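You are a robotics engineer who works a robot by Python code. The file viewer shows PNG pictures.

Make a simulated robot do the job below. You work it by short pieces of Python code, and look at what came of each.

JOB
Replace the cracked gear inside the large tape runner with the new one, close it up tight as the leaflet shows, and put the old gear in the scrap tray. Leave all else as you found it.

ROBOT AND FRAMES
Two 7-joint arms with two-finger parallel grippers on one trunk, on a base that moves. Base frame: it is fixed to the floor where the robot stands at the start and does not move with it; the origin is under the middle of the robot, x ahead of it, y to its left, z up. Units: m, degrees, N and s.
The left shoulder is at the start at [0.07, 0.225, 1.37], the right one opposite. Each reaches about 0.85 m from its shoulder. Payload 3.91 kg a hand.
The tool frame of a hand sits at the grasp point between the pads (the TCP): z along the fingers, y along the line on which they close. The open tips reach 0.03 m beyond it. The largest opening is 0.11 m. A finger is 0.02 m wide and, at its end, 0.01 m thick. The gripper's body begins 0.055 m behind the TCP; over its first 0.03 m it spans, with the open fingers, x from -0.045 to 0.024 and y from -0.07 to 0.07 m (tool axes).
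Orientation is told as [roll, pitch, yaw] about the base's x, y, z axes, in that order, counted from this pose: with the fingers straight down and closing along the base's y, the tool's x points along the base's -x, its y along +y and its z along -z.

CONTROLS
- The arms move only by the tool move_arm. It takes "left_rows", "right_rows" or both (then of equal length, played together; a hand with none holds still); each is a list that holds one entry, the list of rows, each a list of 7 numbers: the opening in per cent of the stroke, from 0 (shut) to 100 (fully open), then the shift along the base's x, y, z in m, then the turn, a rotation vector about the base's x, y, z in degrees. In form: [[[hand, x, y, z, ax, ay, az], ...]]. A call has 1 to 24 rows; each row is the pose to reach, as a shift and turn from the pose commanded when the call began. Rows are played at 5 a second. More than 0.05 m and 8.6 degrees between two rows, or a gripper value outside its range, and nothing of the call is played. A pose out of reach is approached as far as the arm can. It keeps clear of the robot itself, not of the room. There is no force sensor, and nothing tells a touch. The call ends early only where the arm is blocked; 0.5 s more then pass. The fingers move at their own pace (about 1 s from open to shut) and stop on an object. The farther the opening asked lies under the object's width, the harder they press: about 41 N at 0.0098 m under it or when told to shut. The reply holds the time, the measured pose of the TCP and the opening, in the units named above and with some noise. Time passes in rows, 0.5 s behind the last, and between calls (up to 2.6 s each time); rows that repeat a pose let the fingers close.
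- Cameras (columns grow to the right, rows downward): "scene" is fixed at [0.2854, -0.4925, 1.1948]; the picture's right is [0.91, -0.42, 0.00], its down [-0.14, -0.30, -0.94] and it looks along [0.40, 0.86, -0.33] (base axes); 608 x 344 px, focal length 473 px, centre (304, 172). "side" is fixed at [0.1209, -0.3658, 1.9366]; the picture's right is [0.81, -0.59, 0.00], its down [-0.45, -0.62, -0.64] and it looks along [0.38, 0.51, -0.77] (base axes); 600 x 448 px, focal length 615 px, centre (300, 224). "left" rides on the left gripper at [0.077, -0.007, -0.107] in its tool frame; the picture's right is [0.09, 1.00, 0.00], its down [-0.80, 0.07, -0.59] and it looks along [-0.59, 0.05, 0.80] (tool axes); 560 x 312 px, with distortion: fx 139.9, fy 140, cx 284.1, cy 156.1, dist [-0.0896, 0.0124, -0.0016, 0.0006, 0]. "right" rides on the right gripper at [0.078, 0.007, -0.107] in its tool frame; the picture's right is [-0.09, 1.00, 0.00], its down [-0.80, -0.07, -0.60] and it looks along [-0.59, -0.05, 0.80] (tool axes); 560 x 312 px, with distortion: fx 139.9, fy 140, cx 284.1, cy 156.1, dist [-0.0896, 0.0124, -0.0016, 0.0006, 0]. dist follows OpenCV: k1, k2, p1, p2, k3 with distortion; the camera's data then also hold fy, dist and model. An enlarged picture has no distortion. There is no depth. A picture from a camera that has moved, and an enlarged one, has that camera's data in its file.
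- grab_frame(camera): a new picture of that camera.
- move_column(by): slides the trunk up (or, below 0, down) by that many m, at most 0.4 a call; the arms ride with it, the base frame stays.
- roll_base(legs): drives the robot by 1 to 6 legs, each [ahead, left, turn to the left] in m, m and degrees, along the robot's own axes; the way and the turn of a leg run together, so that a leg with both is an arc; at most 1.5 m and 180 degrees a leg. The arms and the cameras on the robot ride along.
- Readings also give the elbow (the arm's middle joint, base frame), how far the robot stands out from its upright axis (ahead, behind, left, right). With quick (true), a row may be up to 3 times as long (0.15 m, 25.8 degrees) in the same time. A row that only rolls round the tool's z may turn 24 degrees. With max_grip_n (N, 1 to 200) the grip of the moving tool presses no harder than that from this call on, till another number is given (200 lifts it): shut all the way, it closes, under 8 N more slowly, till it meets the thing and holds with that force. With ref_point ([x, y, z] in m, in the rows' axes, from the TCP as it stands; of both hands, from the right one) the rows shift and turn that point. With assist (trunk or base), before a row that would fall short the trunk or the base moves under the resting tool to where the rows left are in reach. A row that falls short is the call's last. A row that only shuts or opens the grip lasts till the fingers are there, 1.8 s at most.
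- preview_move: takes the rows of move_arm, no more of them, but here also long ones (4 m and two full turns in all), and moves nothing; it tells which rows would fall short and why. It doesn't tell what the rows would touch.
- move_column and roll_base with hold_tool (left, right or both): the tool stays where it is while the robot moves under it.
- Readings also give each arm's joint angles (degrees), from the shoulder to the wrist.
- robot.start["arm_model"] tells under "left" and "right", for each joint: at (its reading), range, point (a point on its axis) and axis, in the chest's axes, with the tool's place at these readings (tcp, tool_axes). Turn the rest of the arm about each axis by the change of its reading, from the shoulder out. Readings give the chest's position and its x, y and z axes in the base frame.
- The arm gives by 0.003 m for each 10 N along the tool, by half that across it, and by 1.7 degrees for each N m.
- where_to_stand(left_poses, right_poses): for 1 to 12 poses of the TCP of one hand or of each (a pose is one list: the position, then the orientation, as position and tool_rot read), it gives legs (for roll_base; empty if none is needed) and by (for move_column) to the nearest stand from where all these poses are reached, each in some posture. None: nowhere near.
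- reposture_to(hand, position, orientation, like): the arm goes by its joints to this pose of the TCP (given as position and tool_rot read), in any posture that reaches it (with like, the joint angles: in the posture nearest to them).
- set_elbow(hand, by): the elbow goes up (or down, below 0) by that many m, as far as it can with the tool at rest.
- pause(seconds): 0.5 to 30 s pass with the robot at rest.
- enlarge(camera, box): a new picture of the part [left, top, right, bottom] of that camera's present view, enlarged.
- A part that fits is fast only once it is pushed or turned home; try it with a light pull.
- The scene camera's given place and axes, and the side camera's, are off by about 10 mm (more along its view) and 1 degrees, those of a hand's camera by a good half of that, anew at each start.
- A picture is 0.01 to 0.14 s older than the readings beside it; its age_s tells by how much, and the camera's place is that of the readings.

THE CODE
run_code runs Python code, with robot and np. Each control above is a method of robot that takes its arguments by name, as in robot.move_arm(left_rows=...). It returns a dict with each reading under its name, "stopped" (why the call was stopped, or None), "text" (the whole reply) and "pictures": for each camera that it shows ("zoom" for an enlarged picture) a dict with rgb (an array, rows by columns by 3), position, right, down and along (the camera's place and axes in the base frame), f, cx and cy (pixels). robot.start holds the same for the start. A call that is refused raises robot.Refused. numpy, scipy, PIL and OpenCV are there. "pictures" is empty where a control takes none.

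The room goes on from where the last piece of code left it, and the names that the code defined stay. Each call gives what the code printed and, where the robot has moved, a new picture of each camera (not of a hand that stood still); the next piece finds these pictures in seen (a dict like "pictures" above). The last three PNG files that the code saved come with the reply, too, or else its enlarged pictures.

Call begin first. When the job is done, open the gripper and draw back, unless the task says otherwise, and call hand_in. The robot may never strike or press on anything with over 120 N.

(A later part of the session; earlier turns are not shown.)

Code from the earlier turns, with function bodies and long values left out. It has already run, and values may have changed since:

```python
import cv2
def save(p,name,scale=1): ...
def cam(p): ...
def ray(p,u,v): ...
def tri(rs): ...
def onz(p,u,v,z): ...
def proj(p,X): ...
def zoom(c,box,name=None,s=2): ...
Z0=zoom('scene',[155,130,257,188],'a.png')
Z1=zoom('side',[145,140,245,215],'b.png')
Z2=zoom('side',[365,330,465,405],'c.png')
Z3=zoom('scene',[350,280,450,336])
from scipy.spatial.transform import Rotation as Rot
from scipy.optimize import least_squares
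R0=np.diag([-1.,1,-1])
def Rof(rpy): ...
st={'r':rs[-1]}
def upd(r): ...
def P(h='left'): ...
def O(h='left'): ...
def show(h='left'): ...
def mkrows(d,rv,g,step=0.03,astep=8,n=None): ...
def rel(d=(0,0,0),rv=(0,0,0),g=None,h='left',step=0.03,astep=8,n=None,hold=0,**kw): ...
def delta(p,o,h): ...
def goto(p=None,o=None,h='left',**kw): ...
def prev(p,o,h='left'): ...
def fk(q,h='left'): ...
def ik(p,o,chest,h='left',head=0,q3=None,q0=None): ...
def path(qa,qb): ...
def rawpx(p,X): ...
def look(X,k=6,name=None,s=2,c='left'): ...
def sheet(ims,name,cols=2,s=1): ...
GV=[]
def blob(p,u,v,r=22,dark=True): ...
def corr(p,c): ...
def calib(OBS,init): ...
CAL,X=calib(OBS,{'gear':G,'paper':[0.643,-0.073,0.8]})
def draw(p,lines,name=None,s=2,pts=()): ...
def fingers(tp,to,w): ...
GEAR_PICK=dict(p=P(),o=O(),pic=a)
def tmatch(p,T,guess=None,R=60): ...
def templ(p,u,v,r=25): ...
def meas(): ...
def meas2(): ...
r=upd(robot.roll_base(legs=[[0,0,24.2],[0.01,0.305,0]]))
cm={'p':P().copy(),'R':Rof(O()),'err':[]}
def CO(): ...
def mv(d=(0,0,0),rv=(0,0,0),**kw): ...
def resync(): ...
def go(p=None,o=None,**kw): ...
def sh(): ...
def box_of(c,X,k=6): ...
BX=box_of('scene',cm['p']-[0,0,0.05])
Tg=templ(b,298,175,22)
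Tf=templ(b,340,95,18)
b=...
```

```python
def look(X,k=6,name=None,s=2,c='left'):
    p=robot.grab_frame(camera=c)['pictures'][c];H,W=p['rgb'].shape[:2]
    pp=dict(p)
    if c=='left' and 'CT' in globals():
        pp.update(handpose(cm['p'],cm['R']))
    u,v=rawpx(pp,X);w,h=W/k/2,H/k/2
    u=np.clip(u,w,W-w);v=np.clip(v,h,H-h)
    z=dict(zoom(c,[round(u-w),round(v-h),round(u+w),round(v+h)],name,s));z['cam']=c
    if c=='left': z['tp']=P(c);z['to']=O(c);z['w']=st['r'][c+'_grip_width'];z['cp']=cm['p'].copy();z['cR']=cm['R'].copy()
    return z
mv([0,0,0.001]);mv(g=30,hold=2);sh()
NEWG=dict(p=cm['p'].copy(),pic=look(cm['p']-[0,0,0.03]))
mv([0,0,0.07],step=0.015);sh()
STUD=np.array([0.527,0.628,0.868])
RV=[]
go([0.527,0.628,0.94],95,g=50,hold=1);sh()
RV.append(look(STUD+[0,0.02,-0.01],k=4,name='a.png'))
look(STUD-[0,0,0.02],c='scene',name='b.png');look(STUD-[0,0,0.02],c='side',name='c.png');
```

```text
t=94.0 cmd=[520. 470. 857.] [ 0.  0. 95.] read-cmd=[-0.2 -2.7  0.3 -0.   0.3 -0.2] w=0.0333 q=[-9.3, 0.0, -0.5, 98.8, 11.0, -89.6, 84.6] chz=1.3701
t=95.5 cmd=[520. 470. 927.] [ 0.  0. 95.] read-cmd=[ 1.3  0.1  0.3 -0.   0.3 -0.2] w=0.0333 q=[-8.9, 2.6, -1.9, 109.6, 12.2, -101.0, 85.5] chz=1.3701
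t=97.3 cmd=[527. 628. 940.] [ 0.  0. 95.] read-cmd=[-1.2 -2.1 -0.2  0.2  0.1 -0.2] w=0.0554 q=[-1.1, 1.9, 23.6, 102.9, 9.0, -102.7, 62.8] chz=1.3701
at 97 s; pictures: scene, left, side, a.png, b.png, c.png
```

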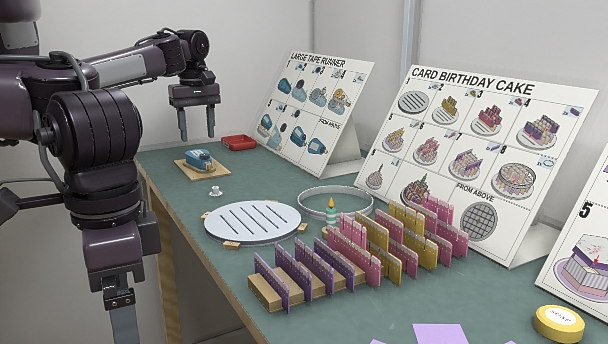

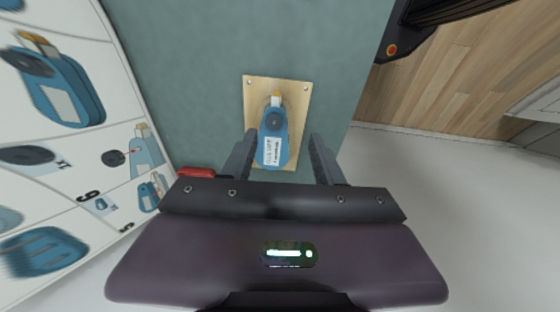

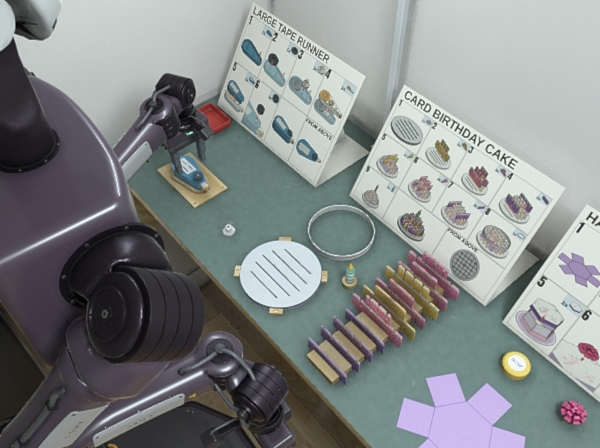

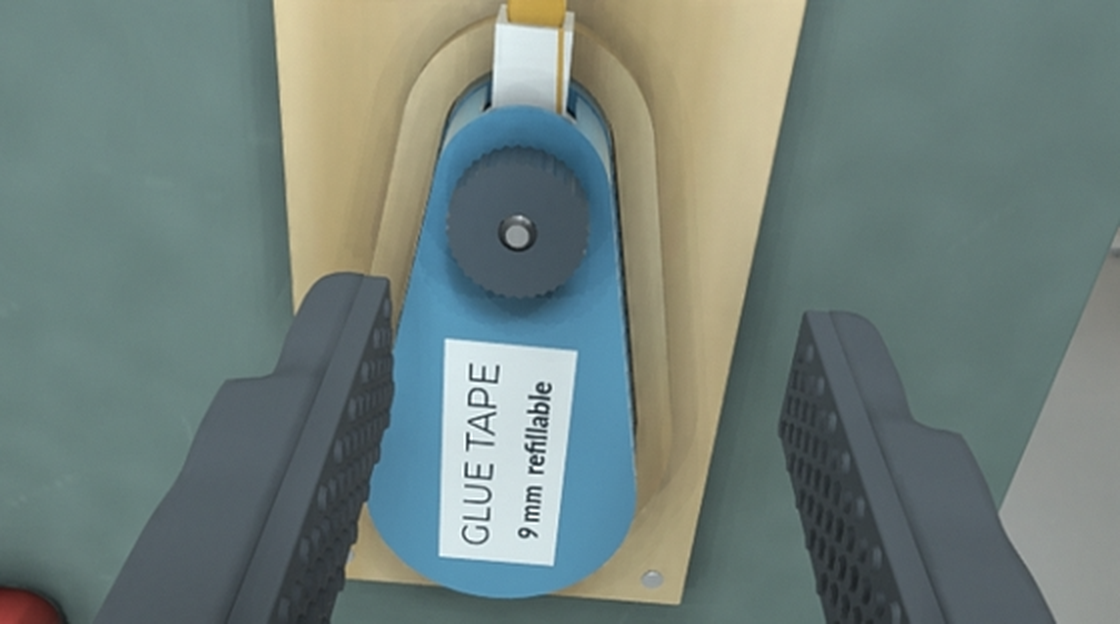

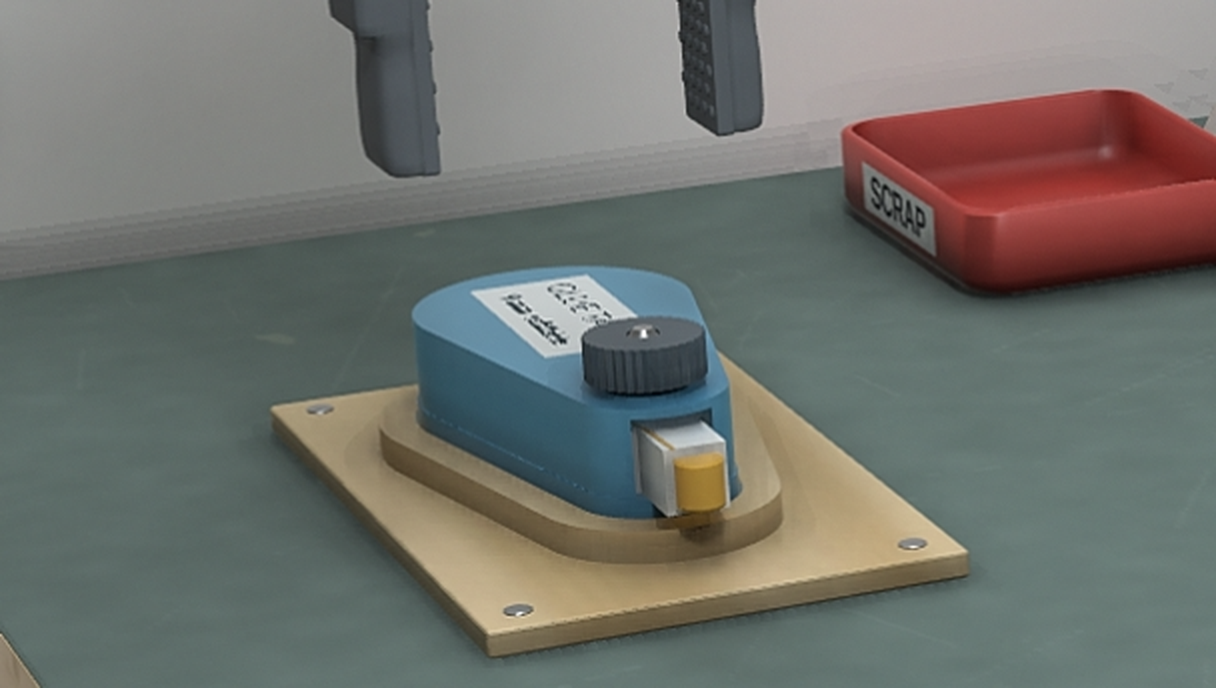

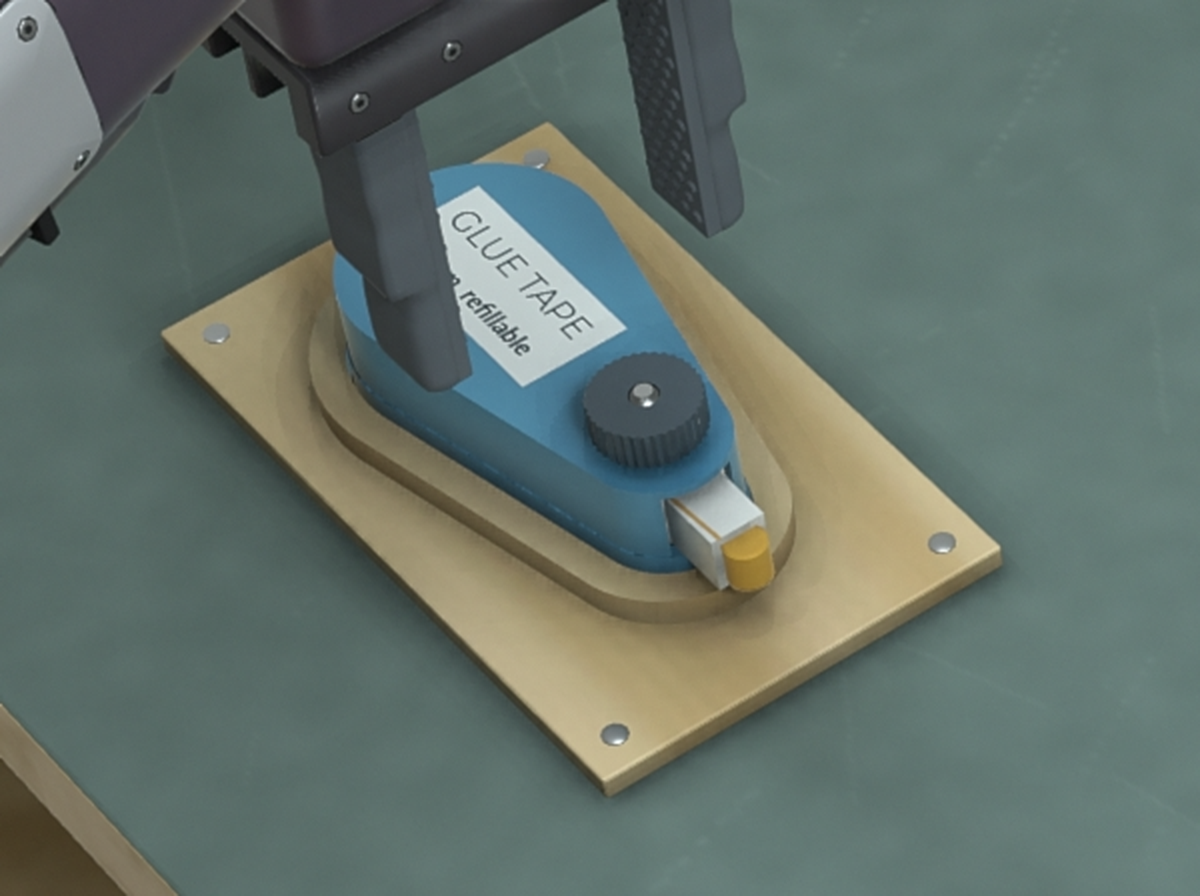

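```python
As=[];ts=[]
for p in GV+RV:
    Rt=Rof(p['to']);As.append(Rt.T@np.array([p['right'],p['down'],p['along']]).T);ts.append(Rt.T@(p['position']-p['tp']))
Rc0=Rot.from_matrix(np.array(As)).mean().as_matrix();tc0=np.mean(ts,0);print(tc0,np.std(ts,0),Rc0.T)
def setCT(c):
    global CT
    CT=(tc0+np.array(c[:3])/1000,Rot.from_rotvec(c[3:6],degrees=True).as_matrix()@Rc0)
def handpose(p,R,ct=None):
    tc,Rc=ct or CT;A=R@Rc
    return dict(position=p+R@tc,right=A[:,0],down=A[:,1],along=A[:,2])
setCT(CAL)
def hc_(z):
    q=dict(z);q.update(handpose(z['cp'],z['cR']));return q
def ortho(p,C,half=(0.02,0.02),res=0.0001,yaw=0):
    # top view, on the level plane through C; picture right = +x, up = +y (turned by yaw)
    nx,ny=int(2*half[0]/res),int(2*half[1]/res);c,s=np.cos(np.radians(yaw)),np.sin(np.radians(yaw))
    a,b=np.meshgrid((np.arange(nx)+.5-nx/2)*res,-(np.arange(ny)+.5-ny/2)*res)
    X=np.stack([C[0]+c*a-s*b,C[1]+s*a+c*b,np.full_like(a,C[2])],-1)-p['position']
    z=X@p['along'];u=p['cx']+p['f']*(X@p['right'])/z;v=p['cy']+p['f']*(X@p['down'])/z
    return cv2.remap(p['rgb'].astype(np.uint8),(u-.5).astype(np.float32),(v-.5).astype(np.float32),cv2.INTER_CUBIC)
q=hc_(RV[0])
LM={'stud':onz(q,517/2,236/2,0.868),'l1':onz(q,446/2,339/2,0.856),'l2':onz(q,577/2,351/2,0.856),'l3':onz(q,553/2,565/2,0.856),'l4':onz(q,439/2,556/2,0.856),'sBL':onz(q,652/2,579/2,0.823)}
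off=LM['stud']-np.array([0.5389,0.6366,0.848])
LM['sFR']=np.array([0.5835,0.6001,0.8059])+off;LM['sFL']=np.array([0.5004,0.5932,0.8062])+off;LM['sBR']=LM['sBL']+LM['sFR']-LM['sFL']
print({k:v.round(4) for k,v in LM.items()})
VIEWS=[]
def shoot():
    V={'cp':cm['p'].copy(),'cR':cm['R'].copy(),'rp':P(),'ro':O(),'w':st['r']['left_grip_width'],'im':{}}
    for n,x in (('stud',LM['stud']),('lab',(LM['l1']+LM['l3'])/2),('sFR',LM['sFR']),('sFL',LM['sFL']),('sBL',LM['sBL']),('sBR',LM['sBR'])): V['im'][n]=look(x,k=6 if n!='lab' else 5)
    V['scene']=zoom('scene',box_of('scene',cm['p']-[0,0,0.05]));V['side']=zoom('side',box_of('side',cm['p']-[0,0,0.04]))
    VIEWS.append(V);return V
s0=LM['stud']
for d,o in (([0,0,0.05],95),([0,0.03,0.09],95),([0,0,0.05],50),([0,0,0.05],140),([0,0,0.05],185),([0,0,0.05],220),([0,-0.02,0.06],[15,0,95]),([-0.02,0,0.06],[0,-18,95]),([0,0.04,0.05],[0,0,95])):
    go(s0+d,o,g=90,hold=1);sh();shoot()
sheet([ortho(hc_(V['im'][n]),LM[n] if n!='lab' else (LM['l1']+LM['l3'])/2,half=(0.016,0.016) if n!='lab' else (0.032,0.032),res=0.0002 if n!='lab' else 0.0004) for V in VIEWS for n in V['im']],'a.png',cols=6)
```

```text
[ 0.07671418 -0.00663146 -0.10585738] [0.00138113 0.00041799 0.00093552] [[ 8.82593936e-02  9.96097506e-01  1.95751204e-04]
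 [-8.01407607e-01  7.11255682e-02 -5.93874566e-01]
 [-5.91570897e-01  5.22581326e-02  8.04557618e-01]]
{'stud': array([0.5399, 0.629 , 0.868 ]), 'l1': array([0.5514, 0.6569, 0.856 ]), 'l2': array([0.5257, 0.6555, 0.856 ]), 'l3': array([0.5232, 0.7097, 0.856 ]), 'l4': array([0.5488, 0.7112, 0.856 ]), 'sBL': array([0.494 , 0.7368, 0.823 ]), 'sFR': array([0.5845, 0.5925, 0.8259]), 'sFL': array([0.5014, 0.5856, 0.8262]), 'sBR': array([0.5771, 0.7437, 0.8227])}
t=98.4 cmd=[539.9 629.  918. ] [ 0.  0. 95.] read-cmd=[-0.4 -1.2 -2.9 -0.3 -0.1  0. ] w=0.0991 q=[1.0, 1.8, 23.4, 97.3, 9.2, -99.0, 62.7] chz=1.3699
t=99.7 cmd=[539.9 659.  958. ] [ 0.  0. 95.] read-cmd=[-2.  -2.8 -1.7 -0.3 -0.1  0. ] w=0.0991 q=[3.5, 4.1, 26.9, 100.1, 8.6, -105.2, 59.8] chz=1.3699
t=101.4 cmd=[539.9 629.  918. ] [ 0.  0. 50.] read-cmd=[ 0.4 -1.6 -1.9  0.1  0.2 -0. ] w=0.0991 q=[2.1, -0.2, 28.4, 97.3, -8.4, -99.2, 30.2] chz=1.3699
t=104.2 cmd=[539.9 629.  918. ] [  0.   0. 140.] read-cmd=[ 0.3 -0.8 -2.   0.1  0.2  0.1] w=0.0991 q=[1.0, 5.2, 17.6, 96.3, 27.2, -99.8, 95.7] chz=1.3698
t=105.8 cmd=[539.9 629.  918. ] [   0.    0. -175.] read-cmd=[ 1.4 -2.  -2.  -0.1  0.2  0.1] w=0.0991 q=[2.2, 9.0, 11.4, 93.8, 47.2, -101.4, 126.9] chz=1.3698
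t=107.2 cmd=[539.9 629.  918. ] [   0.    0. -140.] read-cmd=[-0.5 -1.5 -1.3 -0.2  0.1  0.2] w=0.0991 q=[3.7, 12.5, 6.8, 91.2, 61.9, -103.8, 151.4] chz=1.3698
t=111.1 cmd=[539.9 609.  928. ] [15.  0. 95.] read-cmd=[ 0.5 -2.6  0.2  0.  -0.   0. ] w=0.0991 q=[6.9, 8.6, 14.7, 89.7, 8.9, -113.6, 70.0] chz=1.3696
t=112.2 cmd=[519.9 629.  928. ] [  0. -18.  95.] read-cmd=[-1.  -3.2 -1.9 -0.   0.1 -0.3] w=0.0991 q=[-9.3, 19.3, 3.3, 104.6, 11.9, -97.6, 82.8] chz=1.3696
t=113.5 cmd=[539.9 669.  918. ] [ 0.  0. 95.] read-cmd=[-1.3 -0.   0.3  0.2  0.   0.3] w=0.0991 q=[4.0, 3.5, 29.1, 93.7, 6.6, -98.8, 59.6] chz=1.3696
at 114 s; pictures: scene, left, side, a.png
```

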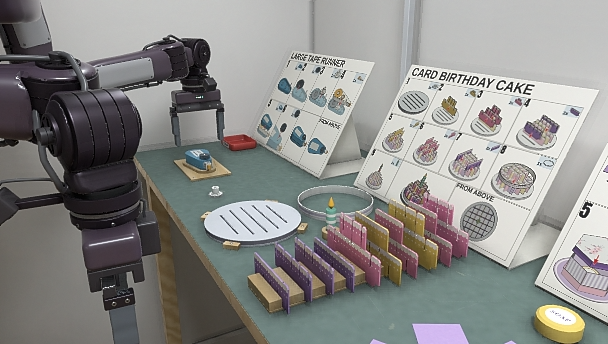

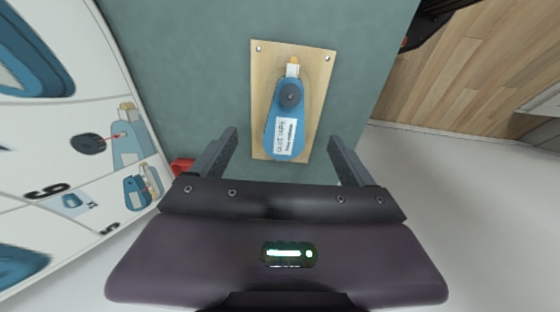

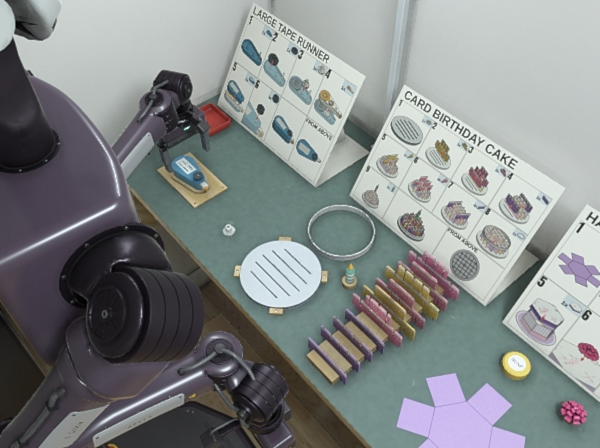

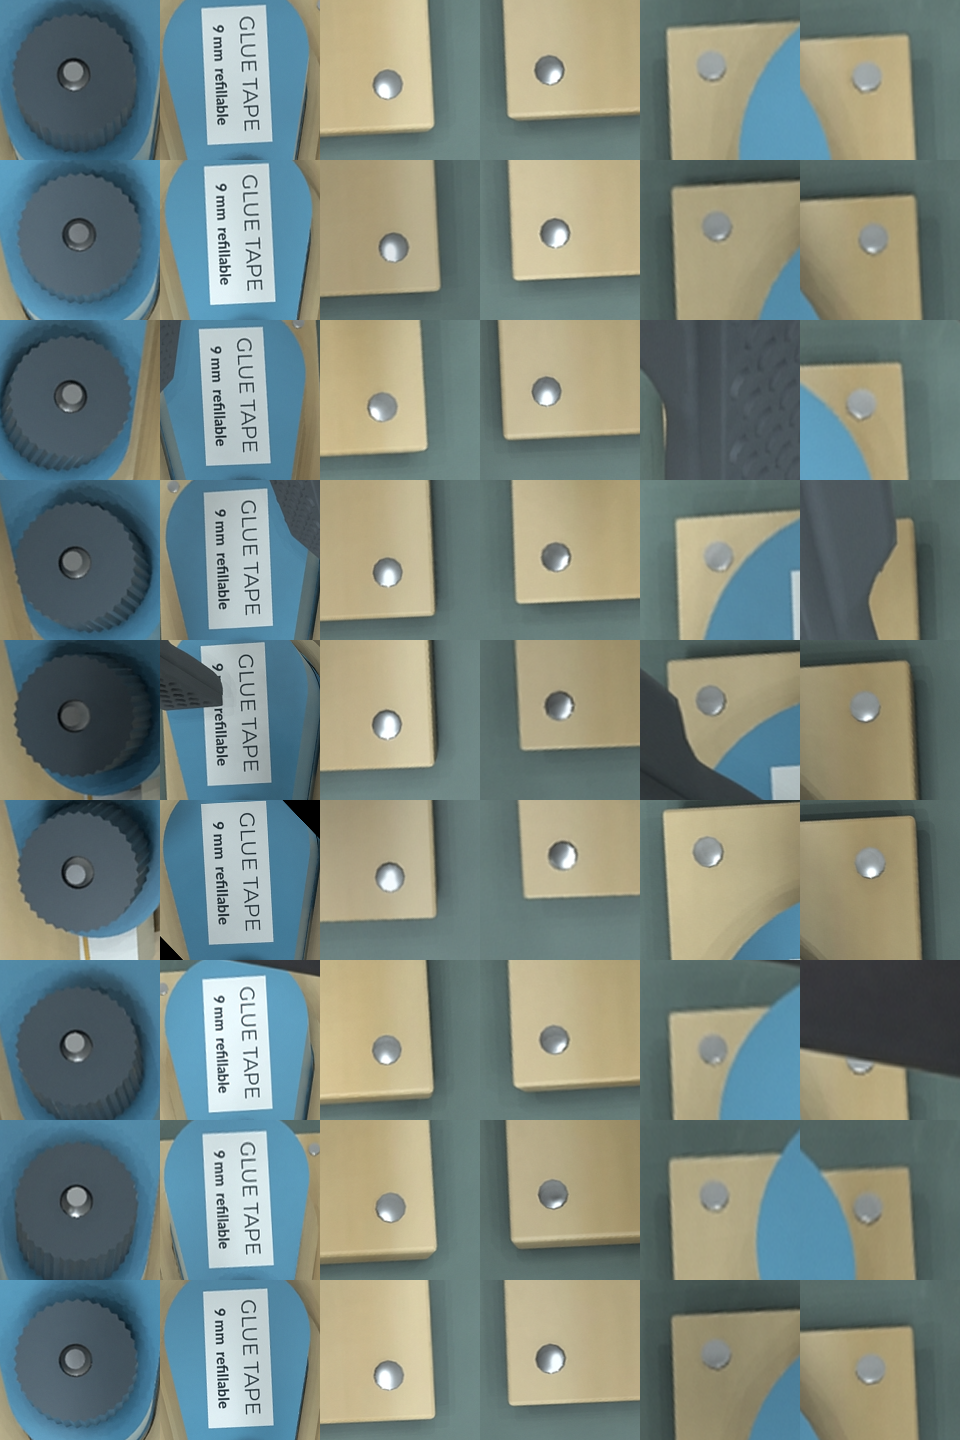

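```python
from scipy.ndimage import map_coordinates, gaussian_filter
from scipy.optimize import minimize
def o2w(C,shape,res,u,v,yaw=0):
    a=(u+.5-shape[1]/2)*res;b=-(v+.5-shape[0]/2)*res;c,s=np.cos(np.radians(yaw)),np.sin(np.radians(yaw))
    return np.array([C[0]+c*a-s*b,C[1]+s*a+c*b,C[2]])
def chan(im,mode):
    im=im.astype(np.float32)
    if mode=='gray': return im.mean(2)
    if mode=='rb': return (im[...,0]-im[...,2])/(im.sum(2)+30)*300
    if mode=='r': return im[...,0]
def circ(p,C,r,search=0.003,mode='gray',sign=0,res=0.0001,dr=0.0004,arc=(0,360),vis=None,sig=1.5):
    # circle of radius about r on the level plane through C; sign +1: brighter outside
    h=r+search+dr+0.001;im=ortho(p,C,(h,h),res);g=gaussian_filter(chan(im,mode),sig);gy,gx=np.gradient(g)
    th=np.radians(np.linspace(arc[0],arc[1],90,endpoint=False));cs,sn=np.cos(th),-np.sin(th);c0=im.shape[0]/2-.5
    def sc(x):
        uu=x[0]+x[2]*cs;vv=x[1]+x[2]*sn
        d=map_coordinates(gx,[vv,uu],order=1)*cs+map_coordinates(gy,[vv,uu],order=1)*sn
        d=np.abs(d) if sign==0 else np.maximum(d*sign,0)
        return -np.sqrt(d+1e-6).mean()+(max(0,abs(x[2]-r/res)-dr/res))**2
    S=search/res;best=min(([c0+a,c0+b,rr/res] for a in np.arange(-S,S+1,2) for b in np.arange(-S,S+1,2) for rr in ((r-dr/2,r+dr/2) if dr>0.00025 else (r,))),key=sc)
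    s=minimize(sc,best,method='Nelder-Mead',options=dict(initial_simplex=np.array(best)+np.vstack([np.zeros(3),np.eye(3)]),xatol=0.02,fatol=1e-5))
    if vis is not None:
        v=im.copy();cv2.circle(v,(int(s.x[0]*16),int(s.x[1]*16)),int(s.x[2]*16),(255,0,0),1,cv2.LINE_AA,4);vis.append(v)
    return o2w(C,im.shape,res,s.x[0],s.x[1]),s.x[2]*res,-s.fun
def label(p,C,res=0.0001):
    im=ortho(p,C,(0.022,0.036),res);g=gaussian_filter(im[...,0].astype(np.float32),1)
    hi=np.percentile(g,85);lo=np.median(g[300:420,20:50]);m=(g>(hi+lo)/2).astype(np.uint8)
    n,l,s,_=cv2.connectedComponentsWithStats(m);k=1+np.argmax(s[1:,4]);cs,_=cv2.findContours((l==k).astype(np.uint8),cv2.RETR_EXTERNAL,cv2.CHAIN_APPROX_NONE)
    c=max(cs,key=len)[:,0,:].astype(float);bx=cv2.boxPoints(cv2.minAreaRect(c.astype(np.float32)))
    ce=bx.mean(0);bx=sorted(bx,key=lambda q:np.arctan2(q[1]-ce[1],q[0]-ce[0]));Ls=[]
    for i in range(4):
        a,b=bx[i],bx[(i+1)%4];u=(b-a)/np.linalg.norm(b-a);nn=np.array([-u[1],u[0]]);t=(c-a)@u
        q=c[(abs((c-a)@nn)<8)&(t>15)&(t<np.linalg.norm(b-a)-15)];L=cv2.fitLine(q.astype(np.float32),cv2.DIST_HUBER,0,0.01,0.01).ravel();Ls.append(L)
    out=[]
    for i in range(4):
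        A,B=Ls[i-1],Ls[i];t=np.linalg.solve(np.array([A[:2],-B[:2]]).T,B[2:]-A[2:]);x=A[2:]+A[:2]*t[0];out.append(o2w(C,im.shape,res,*x))
    return dict(zip(['l3','l4','l1','l2'],out))
OB=[];vis=[]
bad={(2,'sBL'),(3,'sBR'),(6,'sBR')}
for i,V in enumerate(VIEWS):
    for n in ('sFR','sFL','sBL','sBR'):
        if (i,n) in bad: continue
        p=hc_(V['im'][n]);x,r,s=circ(p,LM[n],0.0029,search=0.007,mode='rb',sign=1,dr=0.0002,res=0.00015);OB.append((i,V['im'][n],n,*proj(p,x)))
    p=hc_(V['im']['stud']);x,r,s=circ(p,LM['stud'],0.0019,search=0.003,sign=-1,vis=vis,dr=0.0002,res=0.00007);print(i,x.round(4),round(r,5));OB.append((i,V['im']['stud'],'stud',*proj(p,x)))
    p=hc_(V['im']['lab'])
    for n,x in label(p,(LM['l1']+LM['l3'])/2).items(): OB.append((i,V['im']['lab'],n,*proj(p,x)))
sheet(vis,'a.png',cols=5)
def BA(OB,VIEWS,LM,extra=None,sp=0.5,sa=0.15,spx=0.7):
    names=list(LM);nv=len(VIEWS);nl=len(names)
    def unpack(x):
        c=x[:6];ct=(tc0+c[:3]/1000,Rot.from_rotvec(c[3:6],degrees=True).as_matrix()@Rc0)
        X={n:x[6+3*i:9+3*i]/1000 for i,n in enumerate(names)};D=x[6+3*nl:].reshape(nv,6)
        return ct,X,D
    def f(x):
        ct,X,D=unpack(x);H=[handpose(V['cp']+d[:3]/1000,Rot.from_rotvec(d[3:],degrees=True).as_matrix()@V['cR'],ct) for V,d in zip(VIEWS,D)]
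        r=[(proj({**H[i],'f':p['f'],'cx':p['cx'],'cy':p['cy']},X[n])-[u,v])/spx for i,p,n,u,v in OB]
        return np.r_[np.concatenate(r),(D[:,:3]/sp).ravel(),(D[:,3:]/sa).ravel(),x[:3]/6,x[3:6]/1.0,extra(ct) if extra else []]
    s=least_squares(f,np.r_[CAL,np.concatenate([LM[n]*1000 for n in names]),np.zeros(6*nv)],loss='soft_l1',f_scale=2)
    sd=np.sqrt(np.diag(np.linalg.inv(s.jac.T@s.jac)));ct,X,D=unpack(s.x)
    r=s.fun[:2*len(OB)].reshape(-1,2)*spx;print('rms px',np.sqrt((r**2).mean()).round(2),[(OB[i][0],OB[i][2],r[i].round(1)) for i in np.where(np.linalg.norm(r,axis=1)>2)[0]])
    print('cal',s.x[:6].round(2),'sd',sd[:6].round(2));print(D.round(2));print({k:(v*1000).round(2) for k,v in X.items()},sd[6:9].round(2))
    return s.x[:6],X,D
c2,LM2,D=BA(OB,VIEWS,LM)
```

```text
0 [0.5386 0.6307 0.868 ] 0.00199
1 [0.5397 0.6304 0.868 ] 0.00198
2 [0.5384 0.6302 0.868 ] 0.00199
3 [0.5384 0.6288 0.868 ] 0.00197
4 [0.538  0.6297 0.868 ] 0.00195
5 [0.5391 0.6301 0.868 ] 0.00197
6 [0.5389 0.6285 0.868 ] 0.00196
7 [0.5393 0.6297 0.868 ] 0.00197
8 [0.539  0.6292 0.868 ] 0.00198
rms px 0.19 []
cal [-0.77  1.65  1.64  0.07 -0.11  0.65] sd [0.94 0.65 1.84 0.09 0.14 0.44]
[[ 0.21 -0.21 -1.06 -0.19 -0.05 -0.04]
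 [-0.8  -1.15 -0.85 -0.15  0.07 -0.03]
 [ 0.67 -0.29 -0.3   0.04  0.07 -0.04]
 [ 0.27  0.93  0.01  0.11 -0.01  0.04]
 [ 0.6  -0.01  0.03  0.09 -0.01 -0.06]
 [-0.23 -0.12  0.5  -0.15 -0.01  0.05]
 [ 0.21 -0.01  0.87  0.11  0.01 -0.03]
 [-0.51  0.05  0.23  0.01 -0.05 -0.08]
 [-0.51  0.84  0.31  0.07  0.02  0.14]]
{'stud': array([538.83, 629.68, 868.75]), 'l1': array([550.22, 658.36, 856.88]), 'l2': array([524.33, 656.9 , 856.84]), 'l3': array([521.17, 712.85, 856.76]), 'l4': array([547.09, 714.23, 856.84]), 'sBL': array([491.57, 739.49, 826.56]), 'sFR': array([581.98, 592.02, 827.22]), 'sFL': array([500.24, 587.49, 826.76]), 'sBR': array([573.58, 744.01, 826.75])} [0.27 0.28 1.7 ]
at 114 s; pictures: a.png
```

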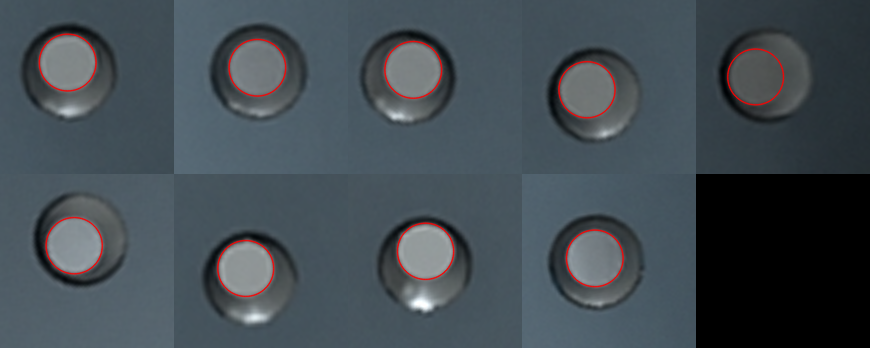

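```python
setCT(c2);LM=LM2
go([0.62,0.50,0.90],95,g=100,hold=1);sh()
FP=[]
for g in (100,60,25,8):
    mv(g=g,hold=2);w=st['r']['left_grip_width']
    for s in (-1,1):
        x=np.array([0.01,s*w/2,0.03]);z=look(cm['p']+cm['R']@x);FP.append((z,s,w))
ims=[]
for z,s,w in FP:
    q=hc_(z);u,v=proj(q,z['cp']+z['cR']@np.array([0.01,s*w/2,0.03]));u0,v0=int(u)-35,int(v)-25
    z['crop']=(u0,v0);im=cv2.resize(z['rgb'][v0:v0+70,u0:u0+70].astype(np.uint8),None,fx=4,fy=4,interpolation=cv2.INTER_CUBIC)
    im=np.clip((im.astype(float)-20)*2,0,255).astype(np.uint8)
    cv2.drawMarker(im,(int((u-u0)*4),int((v-v0)*4)),(255,0,0),cv2.MARKER_CROSS,8);ims.append(im);print(s,w,u0,v0)
sheet(ims,'a.png',cols=4)
```

```text
t=115.5 cmd=[620. 500. 900.] [ 0.  0. 95.] read-cmd=[-0.2  1.  -1.3  0.2  0.1  0.3] w=0.1096 q=[10.1, 1.8, 1.8, 84.9, 14.7, -95.3, 78.7] chz=1.3696
-1 0.1096 255 139
1 0.1096 234 132
-1 0.071 253 138
1 0.071 235 135
-1 0.0288 248 132
1 0.0288 243 132
-1 0.0138 247 135
1 0.0138 244 134
at 127 s; pictures: scene, left, side, a.png
```

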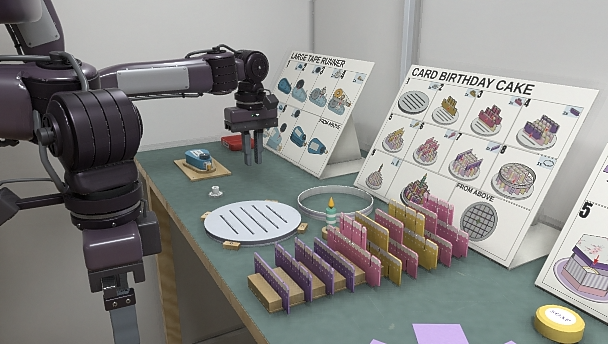

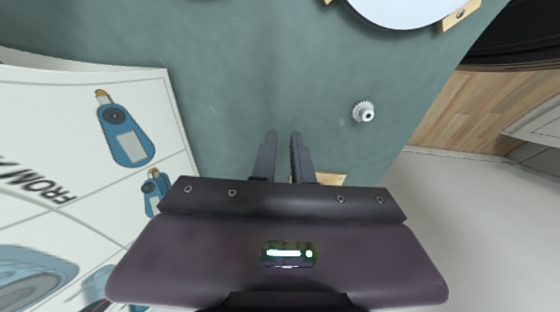

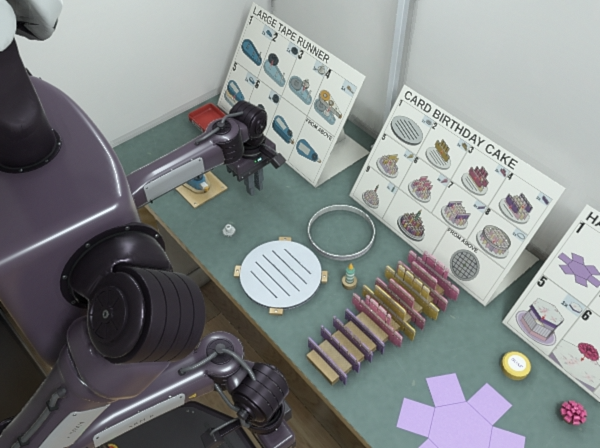

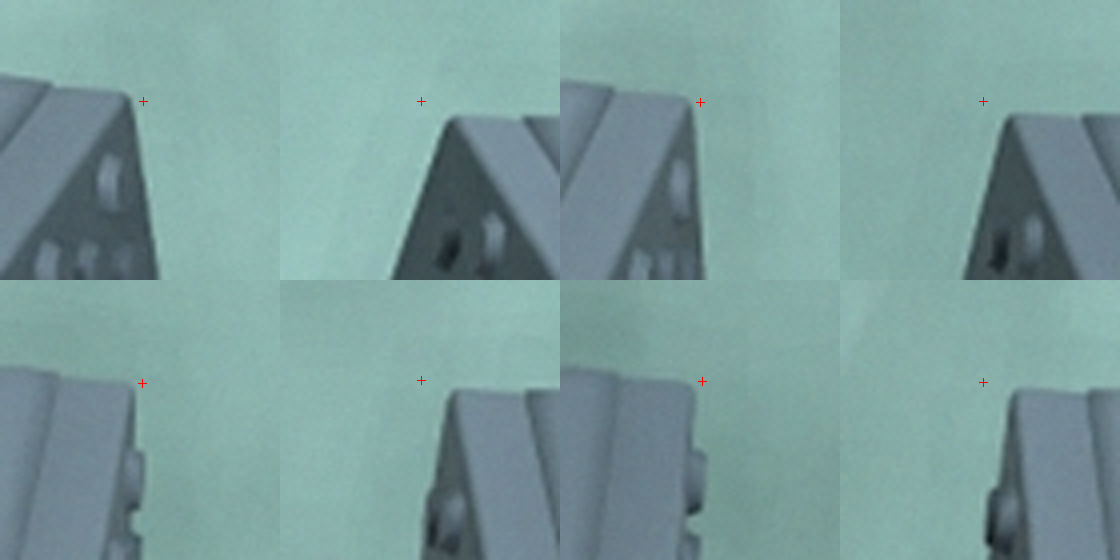

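```python
fc=[(131,92),(171,116),(133,97),(169,114),(134,102),(171,110),(136,103),(172,110)]
def toolcam(z,ct=None):
    return {**handpose(np.zeros(3),np.eye(3),ct),'f':z['f'],'cx':z['cx'],'cy':z['cy'],'rgb':z['rgb']}
def extra(ct):
    r=[]
    for (z,s,w),(a,b) in zip(FP,fc):
        r.append(proj(toolcam(z,ct),[0.010,s*(w/2+0.0009),0.030])-[z['crop'][0]+a/4,z['crop'][1]+b/4])
    g=onz(toolcam(GEAR_PICK['pic'],ct),281.44,164.22,0.021)
    return np.r_[np.concatenate(r)/1.0,g[1]/0.0001]
c3,LM3,D=BA(OB,VIEWS,LM,extra);setCT(c3);LM=LM3;print(extra(CT).round(1),onz(toolcam(GEAR_PICK['pic']),281.44,164.22,0.021))
# measure the nut and the cover
def posed(i,n):
    V=VIEWS[i];z=dict(V['im'][n]);z.update(handpose(V['cp']+D[i,:3]/1000,Rot.from_rotvec(D[i,3:],degrees=True).as_matrix()@V['cR']));return z
ZC=np.mean([LM[k][2] for k in('l1','l2','l3','l4')]);ax=(LM['l3']+LM['l4']-LM['l1']-LM['l2']);ax/=np.linalg.norm(ax);YAW=np.degrees(np.arctan2(ax[1],ax[0]));print('cover z',ZC,'yaw',YAW)
for zz in (0.866,0.867,0.868):
    rr=[circ(posed(i,'stud'),[*LM['stud'][:2],zz],0.0033,search=0.001,sign=1,res=0.00007) for i in (0,2,3,5,6,7,8)]
    print(zz,np.mean([r[0] for r in rr],0).round(5),np.std([r[0] for r in rr],0).round(5),np.mean([r[1] for r in rr]).round(5))
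save({'rgb':ortho(posed(8,'lab'),[*(LM['stud']+ax*0.04)[:2],ZC],(0.04,0.06),0.0001,yaw=YAW-90)},'a.png')
```

```text
rms px 0.19 []
cal [-0.79  0.47  1.8   0.05 -0.1   0.13] sd [0.36 0.31 0.31 0.09 0.14 0.12]
[[ 0.08 -0.1  -1.05 -0.17 -0.05 -0.05]
 [-1.17 -1.02 -0.83 -0.14  0.07 -0.04]
 [ 0.65  0.11 -0.28  0.06  0.05 -0.04]
 [ 0.26  0.76  0.01  0.12 -0.01  0.03]
 [ 0.89 -0.27  0.03  0.09 -0.01 -0.06]
 [ 0.27 -0.31  0.47 -0.16 -0.03  0.04]
 [ 0.3   0.04  0.9   0.05 -0.01 -0.03]
 [-0.77 -0.08  0.2   0.02  0.03 -0.08]
 [-1.    0.98  0.32  0.08  0.02  0.14]]
{'stud': array([539.11, 629.82, 868.49]), 'l1': array([550.25, 658.61, 856.65]), 'l2': array([524.37, 656.92, 856.59]), 'l3': array([520.71, 712.84, 856.55]), 'l4': array([546.62, 714.45, 856.64]), 'sBL': array([490.89, 739.18, 826.38]), 'sFR': array([582.62, 592.53, 826.98]), 'sFL': array([500.89, 587.26, 826.5 ]), 'sBR': array([572.85, 744.45, 826.59])} [0.24 0.26 0.56]
[ 0.5  0.3 -0.5 -0.  -0.6  0.3  0.9 -0.1  0.1  0.3  0.4 -0.3 -0.5 -0.1
  0.8 -0.2  1.6] [0.00271184 0.00016185 0.021     ]
cover z 0.8566086042110375 yaw 93.7321135035
0.866 [0.53899 0.63018 0.866  ] [0.00026 0.00034 0.     ] 0.00344
0.867 [0.53912 0.62983 0.867  ] [6.e-05 4.e-05 0.e+00] 0.00342
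0.868 [0.53924 0.62949 0.868  ] [0.00019 0.00032 0.     ] 0.00339
at 127 s; pictures: a.png
```

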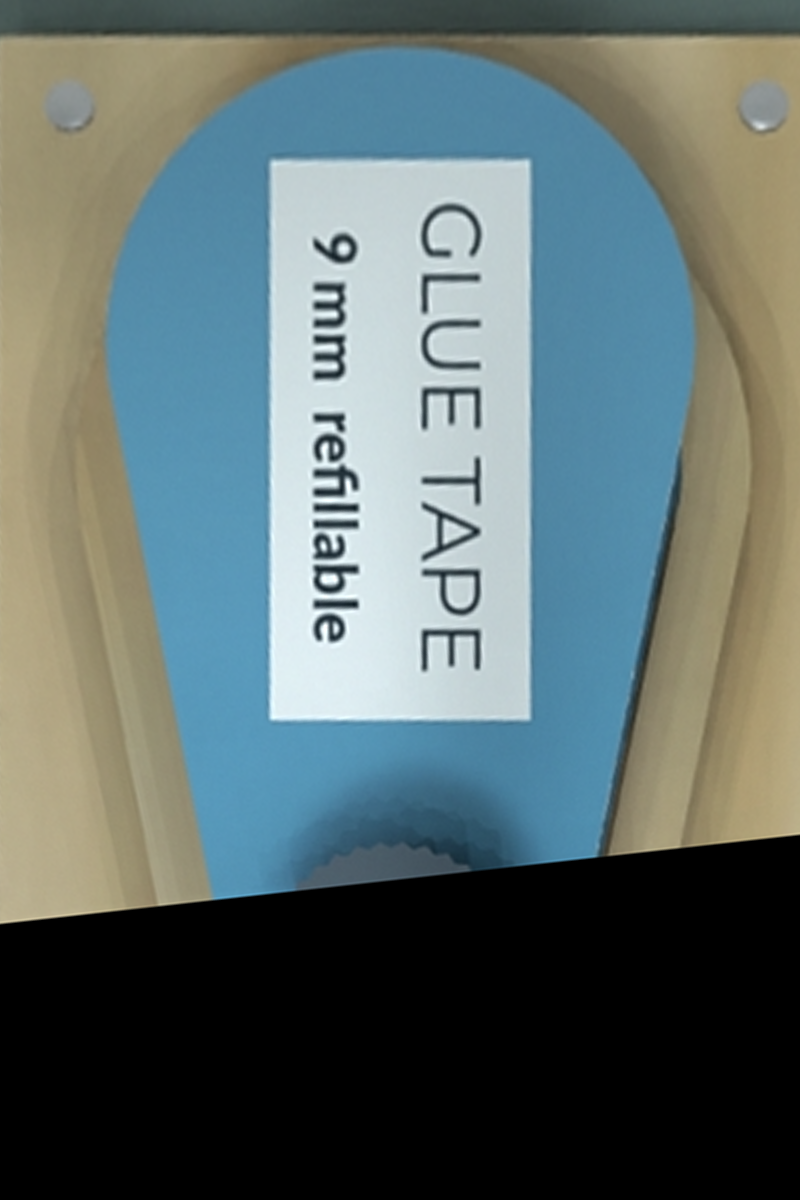

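```python
STUD=LM['stud'].copy();ax[2]=0;lat=np.array([ax[1],-ax[0],0])
go([STUD[0],STUD[1],0.97],95,g=36,max_grip_n=200);sh()
BOX={'scene':box_of('scene',[0.537,0.66,0.838]),'side':box_of('side',[0.537,0.66,0.825])};print(BOX)
REF={c:zoom(c,BOX[c]) for c in BOX}
FC={}
def fixcam(z,c,x=None):
    x=FC[c] if x is None else x
    q=dict(z);A=np.array([z['right'],z['down'],z['along']]).T;U,_,Vt=np.linalg.svd(A);A=Rot.from_rotvec(x[3:],degrees=True).as_matrix()@U@Vt
    q['right'],q['down'],q['along']=A.T;q['position']=np.array(z['position'])+x[:3]/1000;return q
man={'scene':(Z0,{'stud':(589,288),'sFR':(854,499),'sFL':(466,565)},Z3,(547,240)),'side':(Z1,{'stud':(631,414),'sFR':(930,565),'sFL':(602,758),'sBL':(205,356),'sBR':(524,182),'l1':(615,351),'l2':(511,411),'l3':(362,267),'l4':(466,209)},Z2,(588,405))}
for c,(z,d,zg,g) in man.items():
    f=lambda x:np.r_[np.concatenate([(proj(fixcam(z,c,x),LM[n])-np.array(uv)/2)/0.5 for n,uv in d.items()]),(proj(fixcam(zg,c,x),[0.624,-0.050,0.837])-np.array(g)/2)/8,x[:3]/10,x[3:]/1]
    s=least_squares(f,np.zeros(6));FC[c]=s.x;print(c,s.x.round(2),s.fun.round(1))
def fz(c,name=None,box=None,s=2):
    return fixcam(zoom(c,box or BOX[c],name,s),c)
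def cyl(C,r,n=48): return [np.array(C)+r*np.array([np.cos(t),np.sin(t),0]) for t in np.linspace(0,2*np.pi,n)]
for c,nm in (('scene','a.png'),('side','b.png')):
    draw(fz(c),[cyl([*STUD[:2],0.867],0.013),cyl([*(STUD+ax*0.066)[:2],ZC],0.0295)],nm,pts=LM.values())
```

```text
t=128.7 cmd=[539.1 629.8 970. ] [ 0.  0. 95.] read-cmd=[-1.1 -1.8 -0.6 -0.1 -0.1  0.2] w=0.0395 q=[1.9, 3.4, 23.3, 104.2, 8.3, -107.4, 64.1] chz=1.3691
{'scene': [152, 127, 253, 184], 'side': [143, 139, 243, 214]}
scene [ 2.39  4.47  0.04  0.79 -0.15 -0.15] [-0.4 -0.5 -0.1  0.4  0.5  0.1 -0.3 -0.1  0.2  0.4  0.   0.8 -0.2 -0.1]
side [ 0.34 -8.84  9.75  0.49  0.38 -0.37] [-0.3 -0.2 -0.4  0.2  1.2  0.1 -1.2  1.   0.3 -0.3 -0.4  0.5 -0.5 -1.
  0.9 -1.   0.4  0.6 -0.6  0.9  0.  -0.9  1.   0.5  0.4 -0.4]
at 129 s; pictures: scene, left, side, a.png, b.png
```

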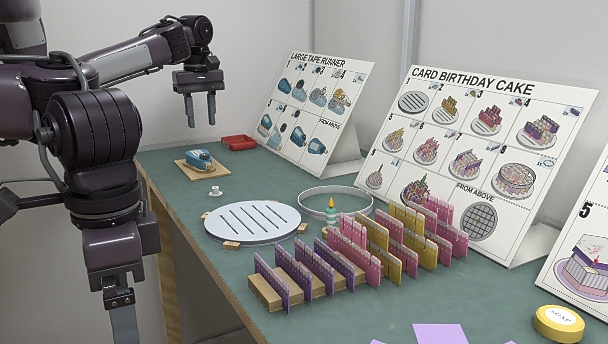

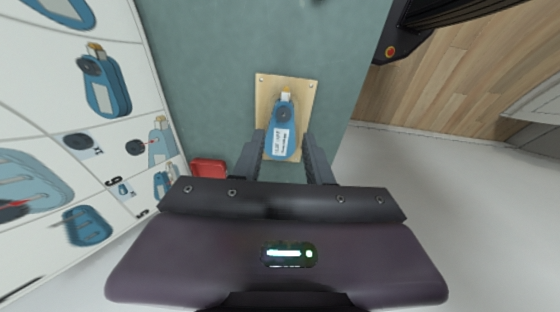

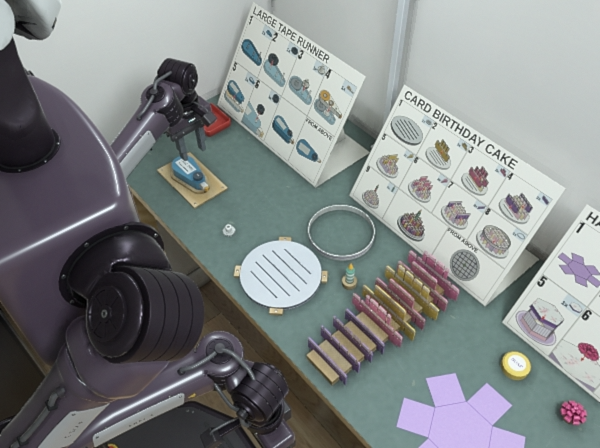

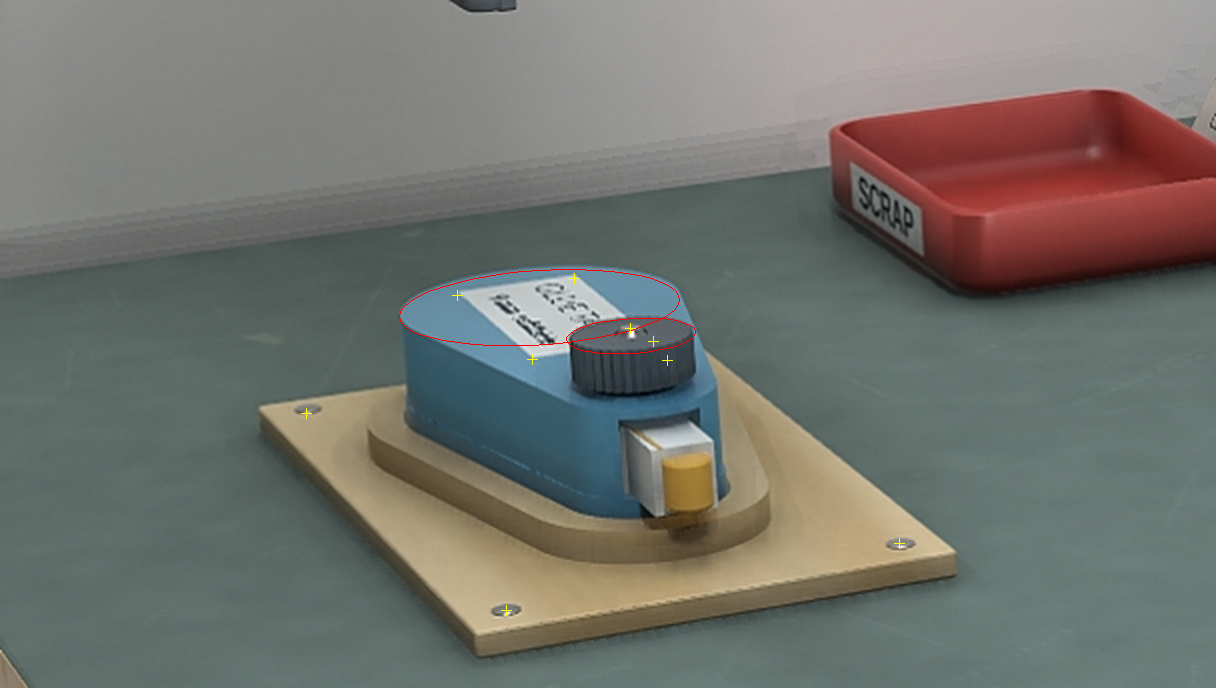

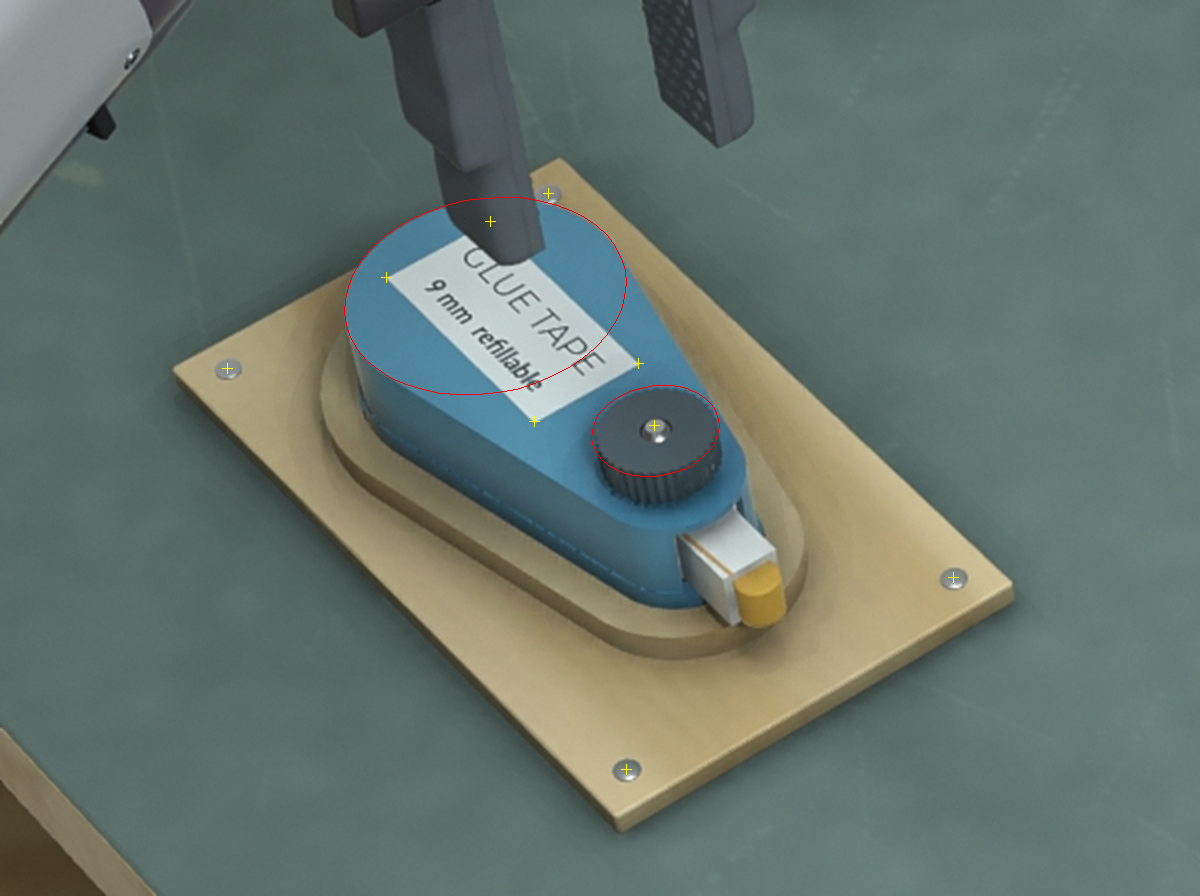

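```python
def locate(names=('sFR','sFL','sBL','sBR'),verbose=True,minscore=0.9):
    ob=[]
    for n in names:
        z=look(LM[n]);p=hc_(z)
        x,r,s=circ(p,LM[n],0.0029,search=0.0045,mode='rb',sign=1,dr=0.0002,res=0.00015)
        ob.append((z,n,proj(p,x),s,x))
    sc={o[1]:round(o[3],2) for o in ob};ob=[o for o in ob if o[3]>minscore]
    def f(d):
        H=handpose(cm['p']+d[:3]/1000,Rot.from_rotvec(d[3:],degrees=True).as_matrix()@cm['R'])
        return np.r_[np.concatenate([(proj({**H,'f':z['f'],'cx':z['cx'],'cy':z['cy']},LM[n])-uv)/0.4 for z,n,uv,s,x in ob]+[[]]),d[:3]/2,d[3:]/0.12]
    s=least_squares(f,np.zeros(6),loss='soft_l1');d=s.x
    if verbose: print('true-cmd',d.round(2),sc,'res',np.abs(s.fun[:-6]).max().round(1) if ob else None)
    return cm['p']+d[:3]/1000,Rot.from_rotvec(d[3:],degrees=True).as_matrix()@cm['R']
def tc_(z,T):
    q=dict(z);q.update(handpose(*T));return q
go([STUD[0],STUD[1],0.905],55,step=0.02);T=locate();sh()
go([STUD[0],STUD[1],0.8885],55,step=0.005,hold=1);T=locate();sh()
a=look(STUD,name='a.png');fz('scene','b.png');
```

```text
true-cmd [ 0.91 -0.04  0.13 -0.06  0.03 -0.11] {'sFR': np.float64(2.35), 'sFL': np.float64(2.27), 'sBL': np.float64(1.97), 'sBR': np.float64(2.08)} res 0.5
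t=130.2 cmd=[539.1 629.8 905. ] [ 0.  0. 55.] read-cmd=[ 0.2 -2.  -0.8 -0.   0.1 -0.1] w=0.0395 q=[1.7, -0.2, 28.3, 95.7, -7.4, -97.2, 34.2] chz=1.3691
true-cmd [ 0.72  1.18  0.68 -0.05 -0.02  0.06] {'sFR': np.float64(2.42), 'sFL': np.float64(2.3), 'sBL': np.float64(1.98), 'sBR': np.float64(0.39)} res 0.3
t=131.4 cmd=[539.1 629.8 888.5] [ 0.  0. 55.] read-cmd=[ 1.  -1.2 -0.9 -0.2 -0.1  0. ] w=0.0395 q=[1.5, 0.1, 28.3, 93.2, -7.2, -94.6, 34.2] chz=1.3691
at 131 s; pictures: scene, left, side, a.png, b.png
```

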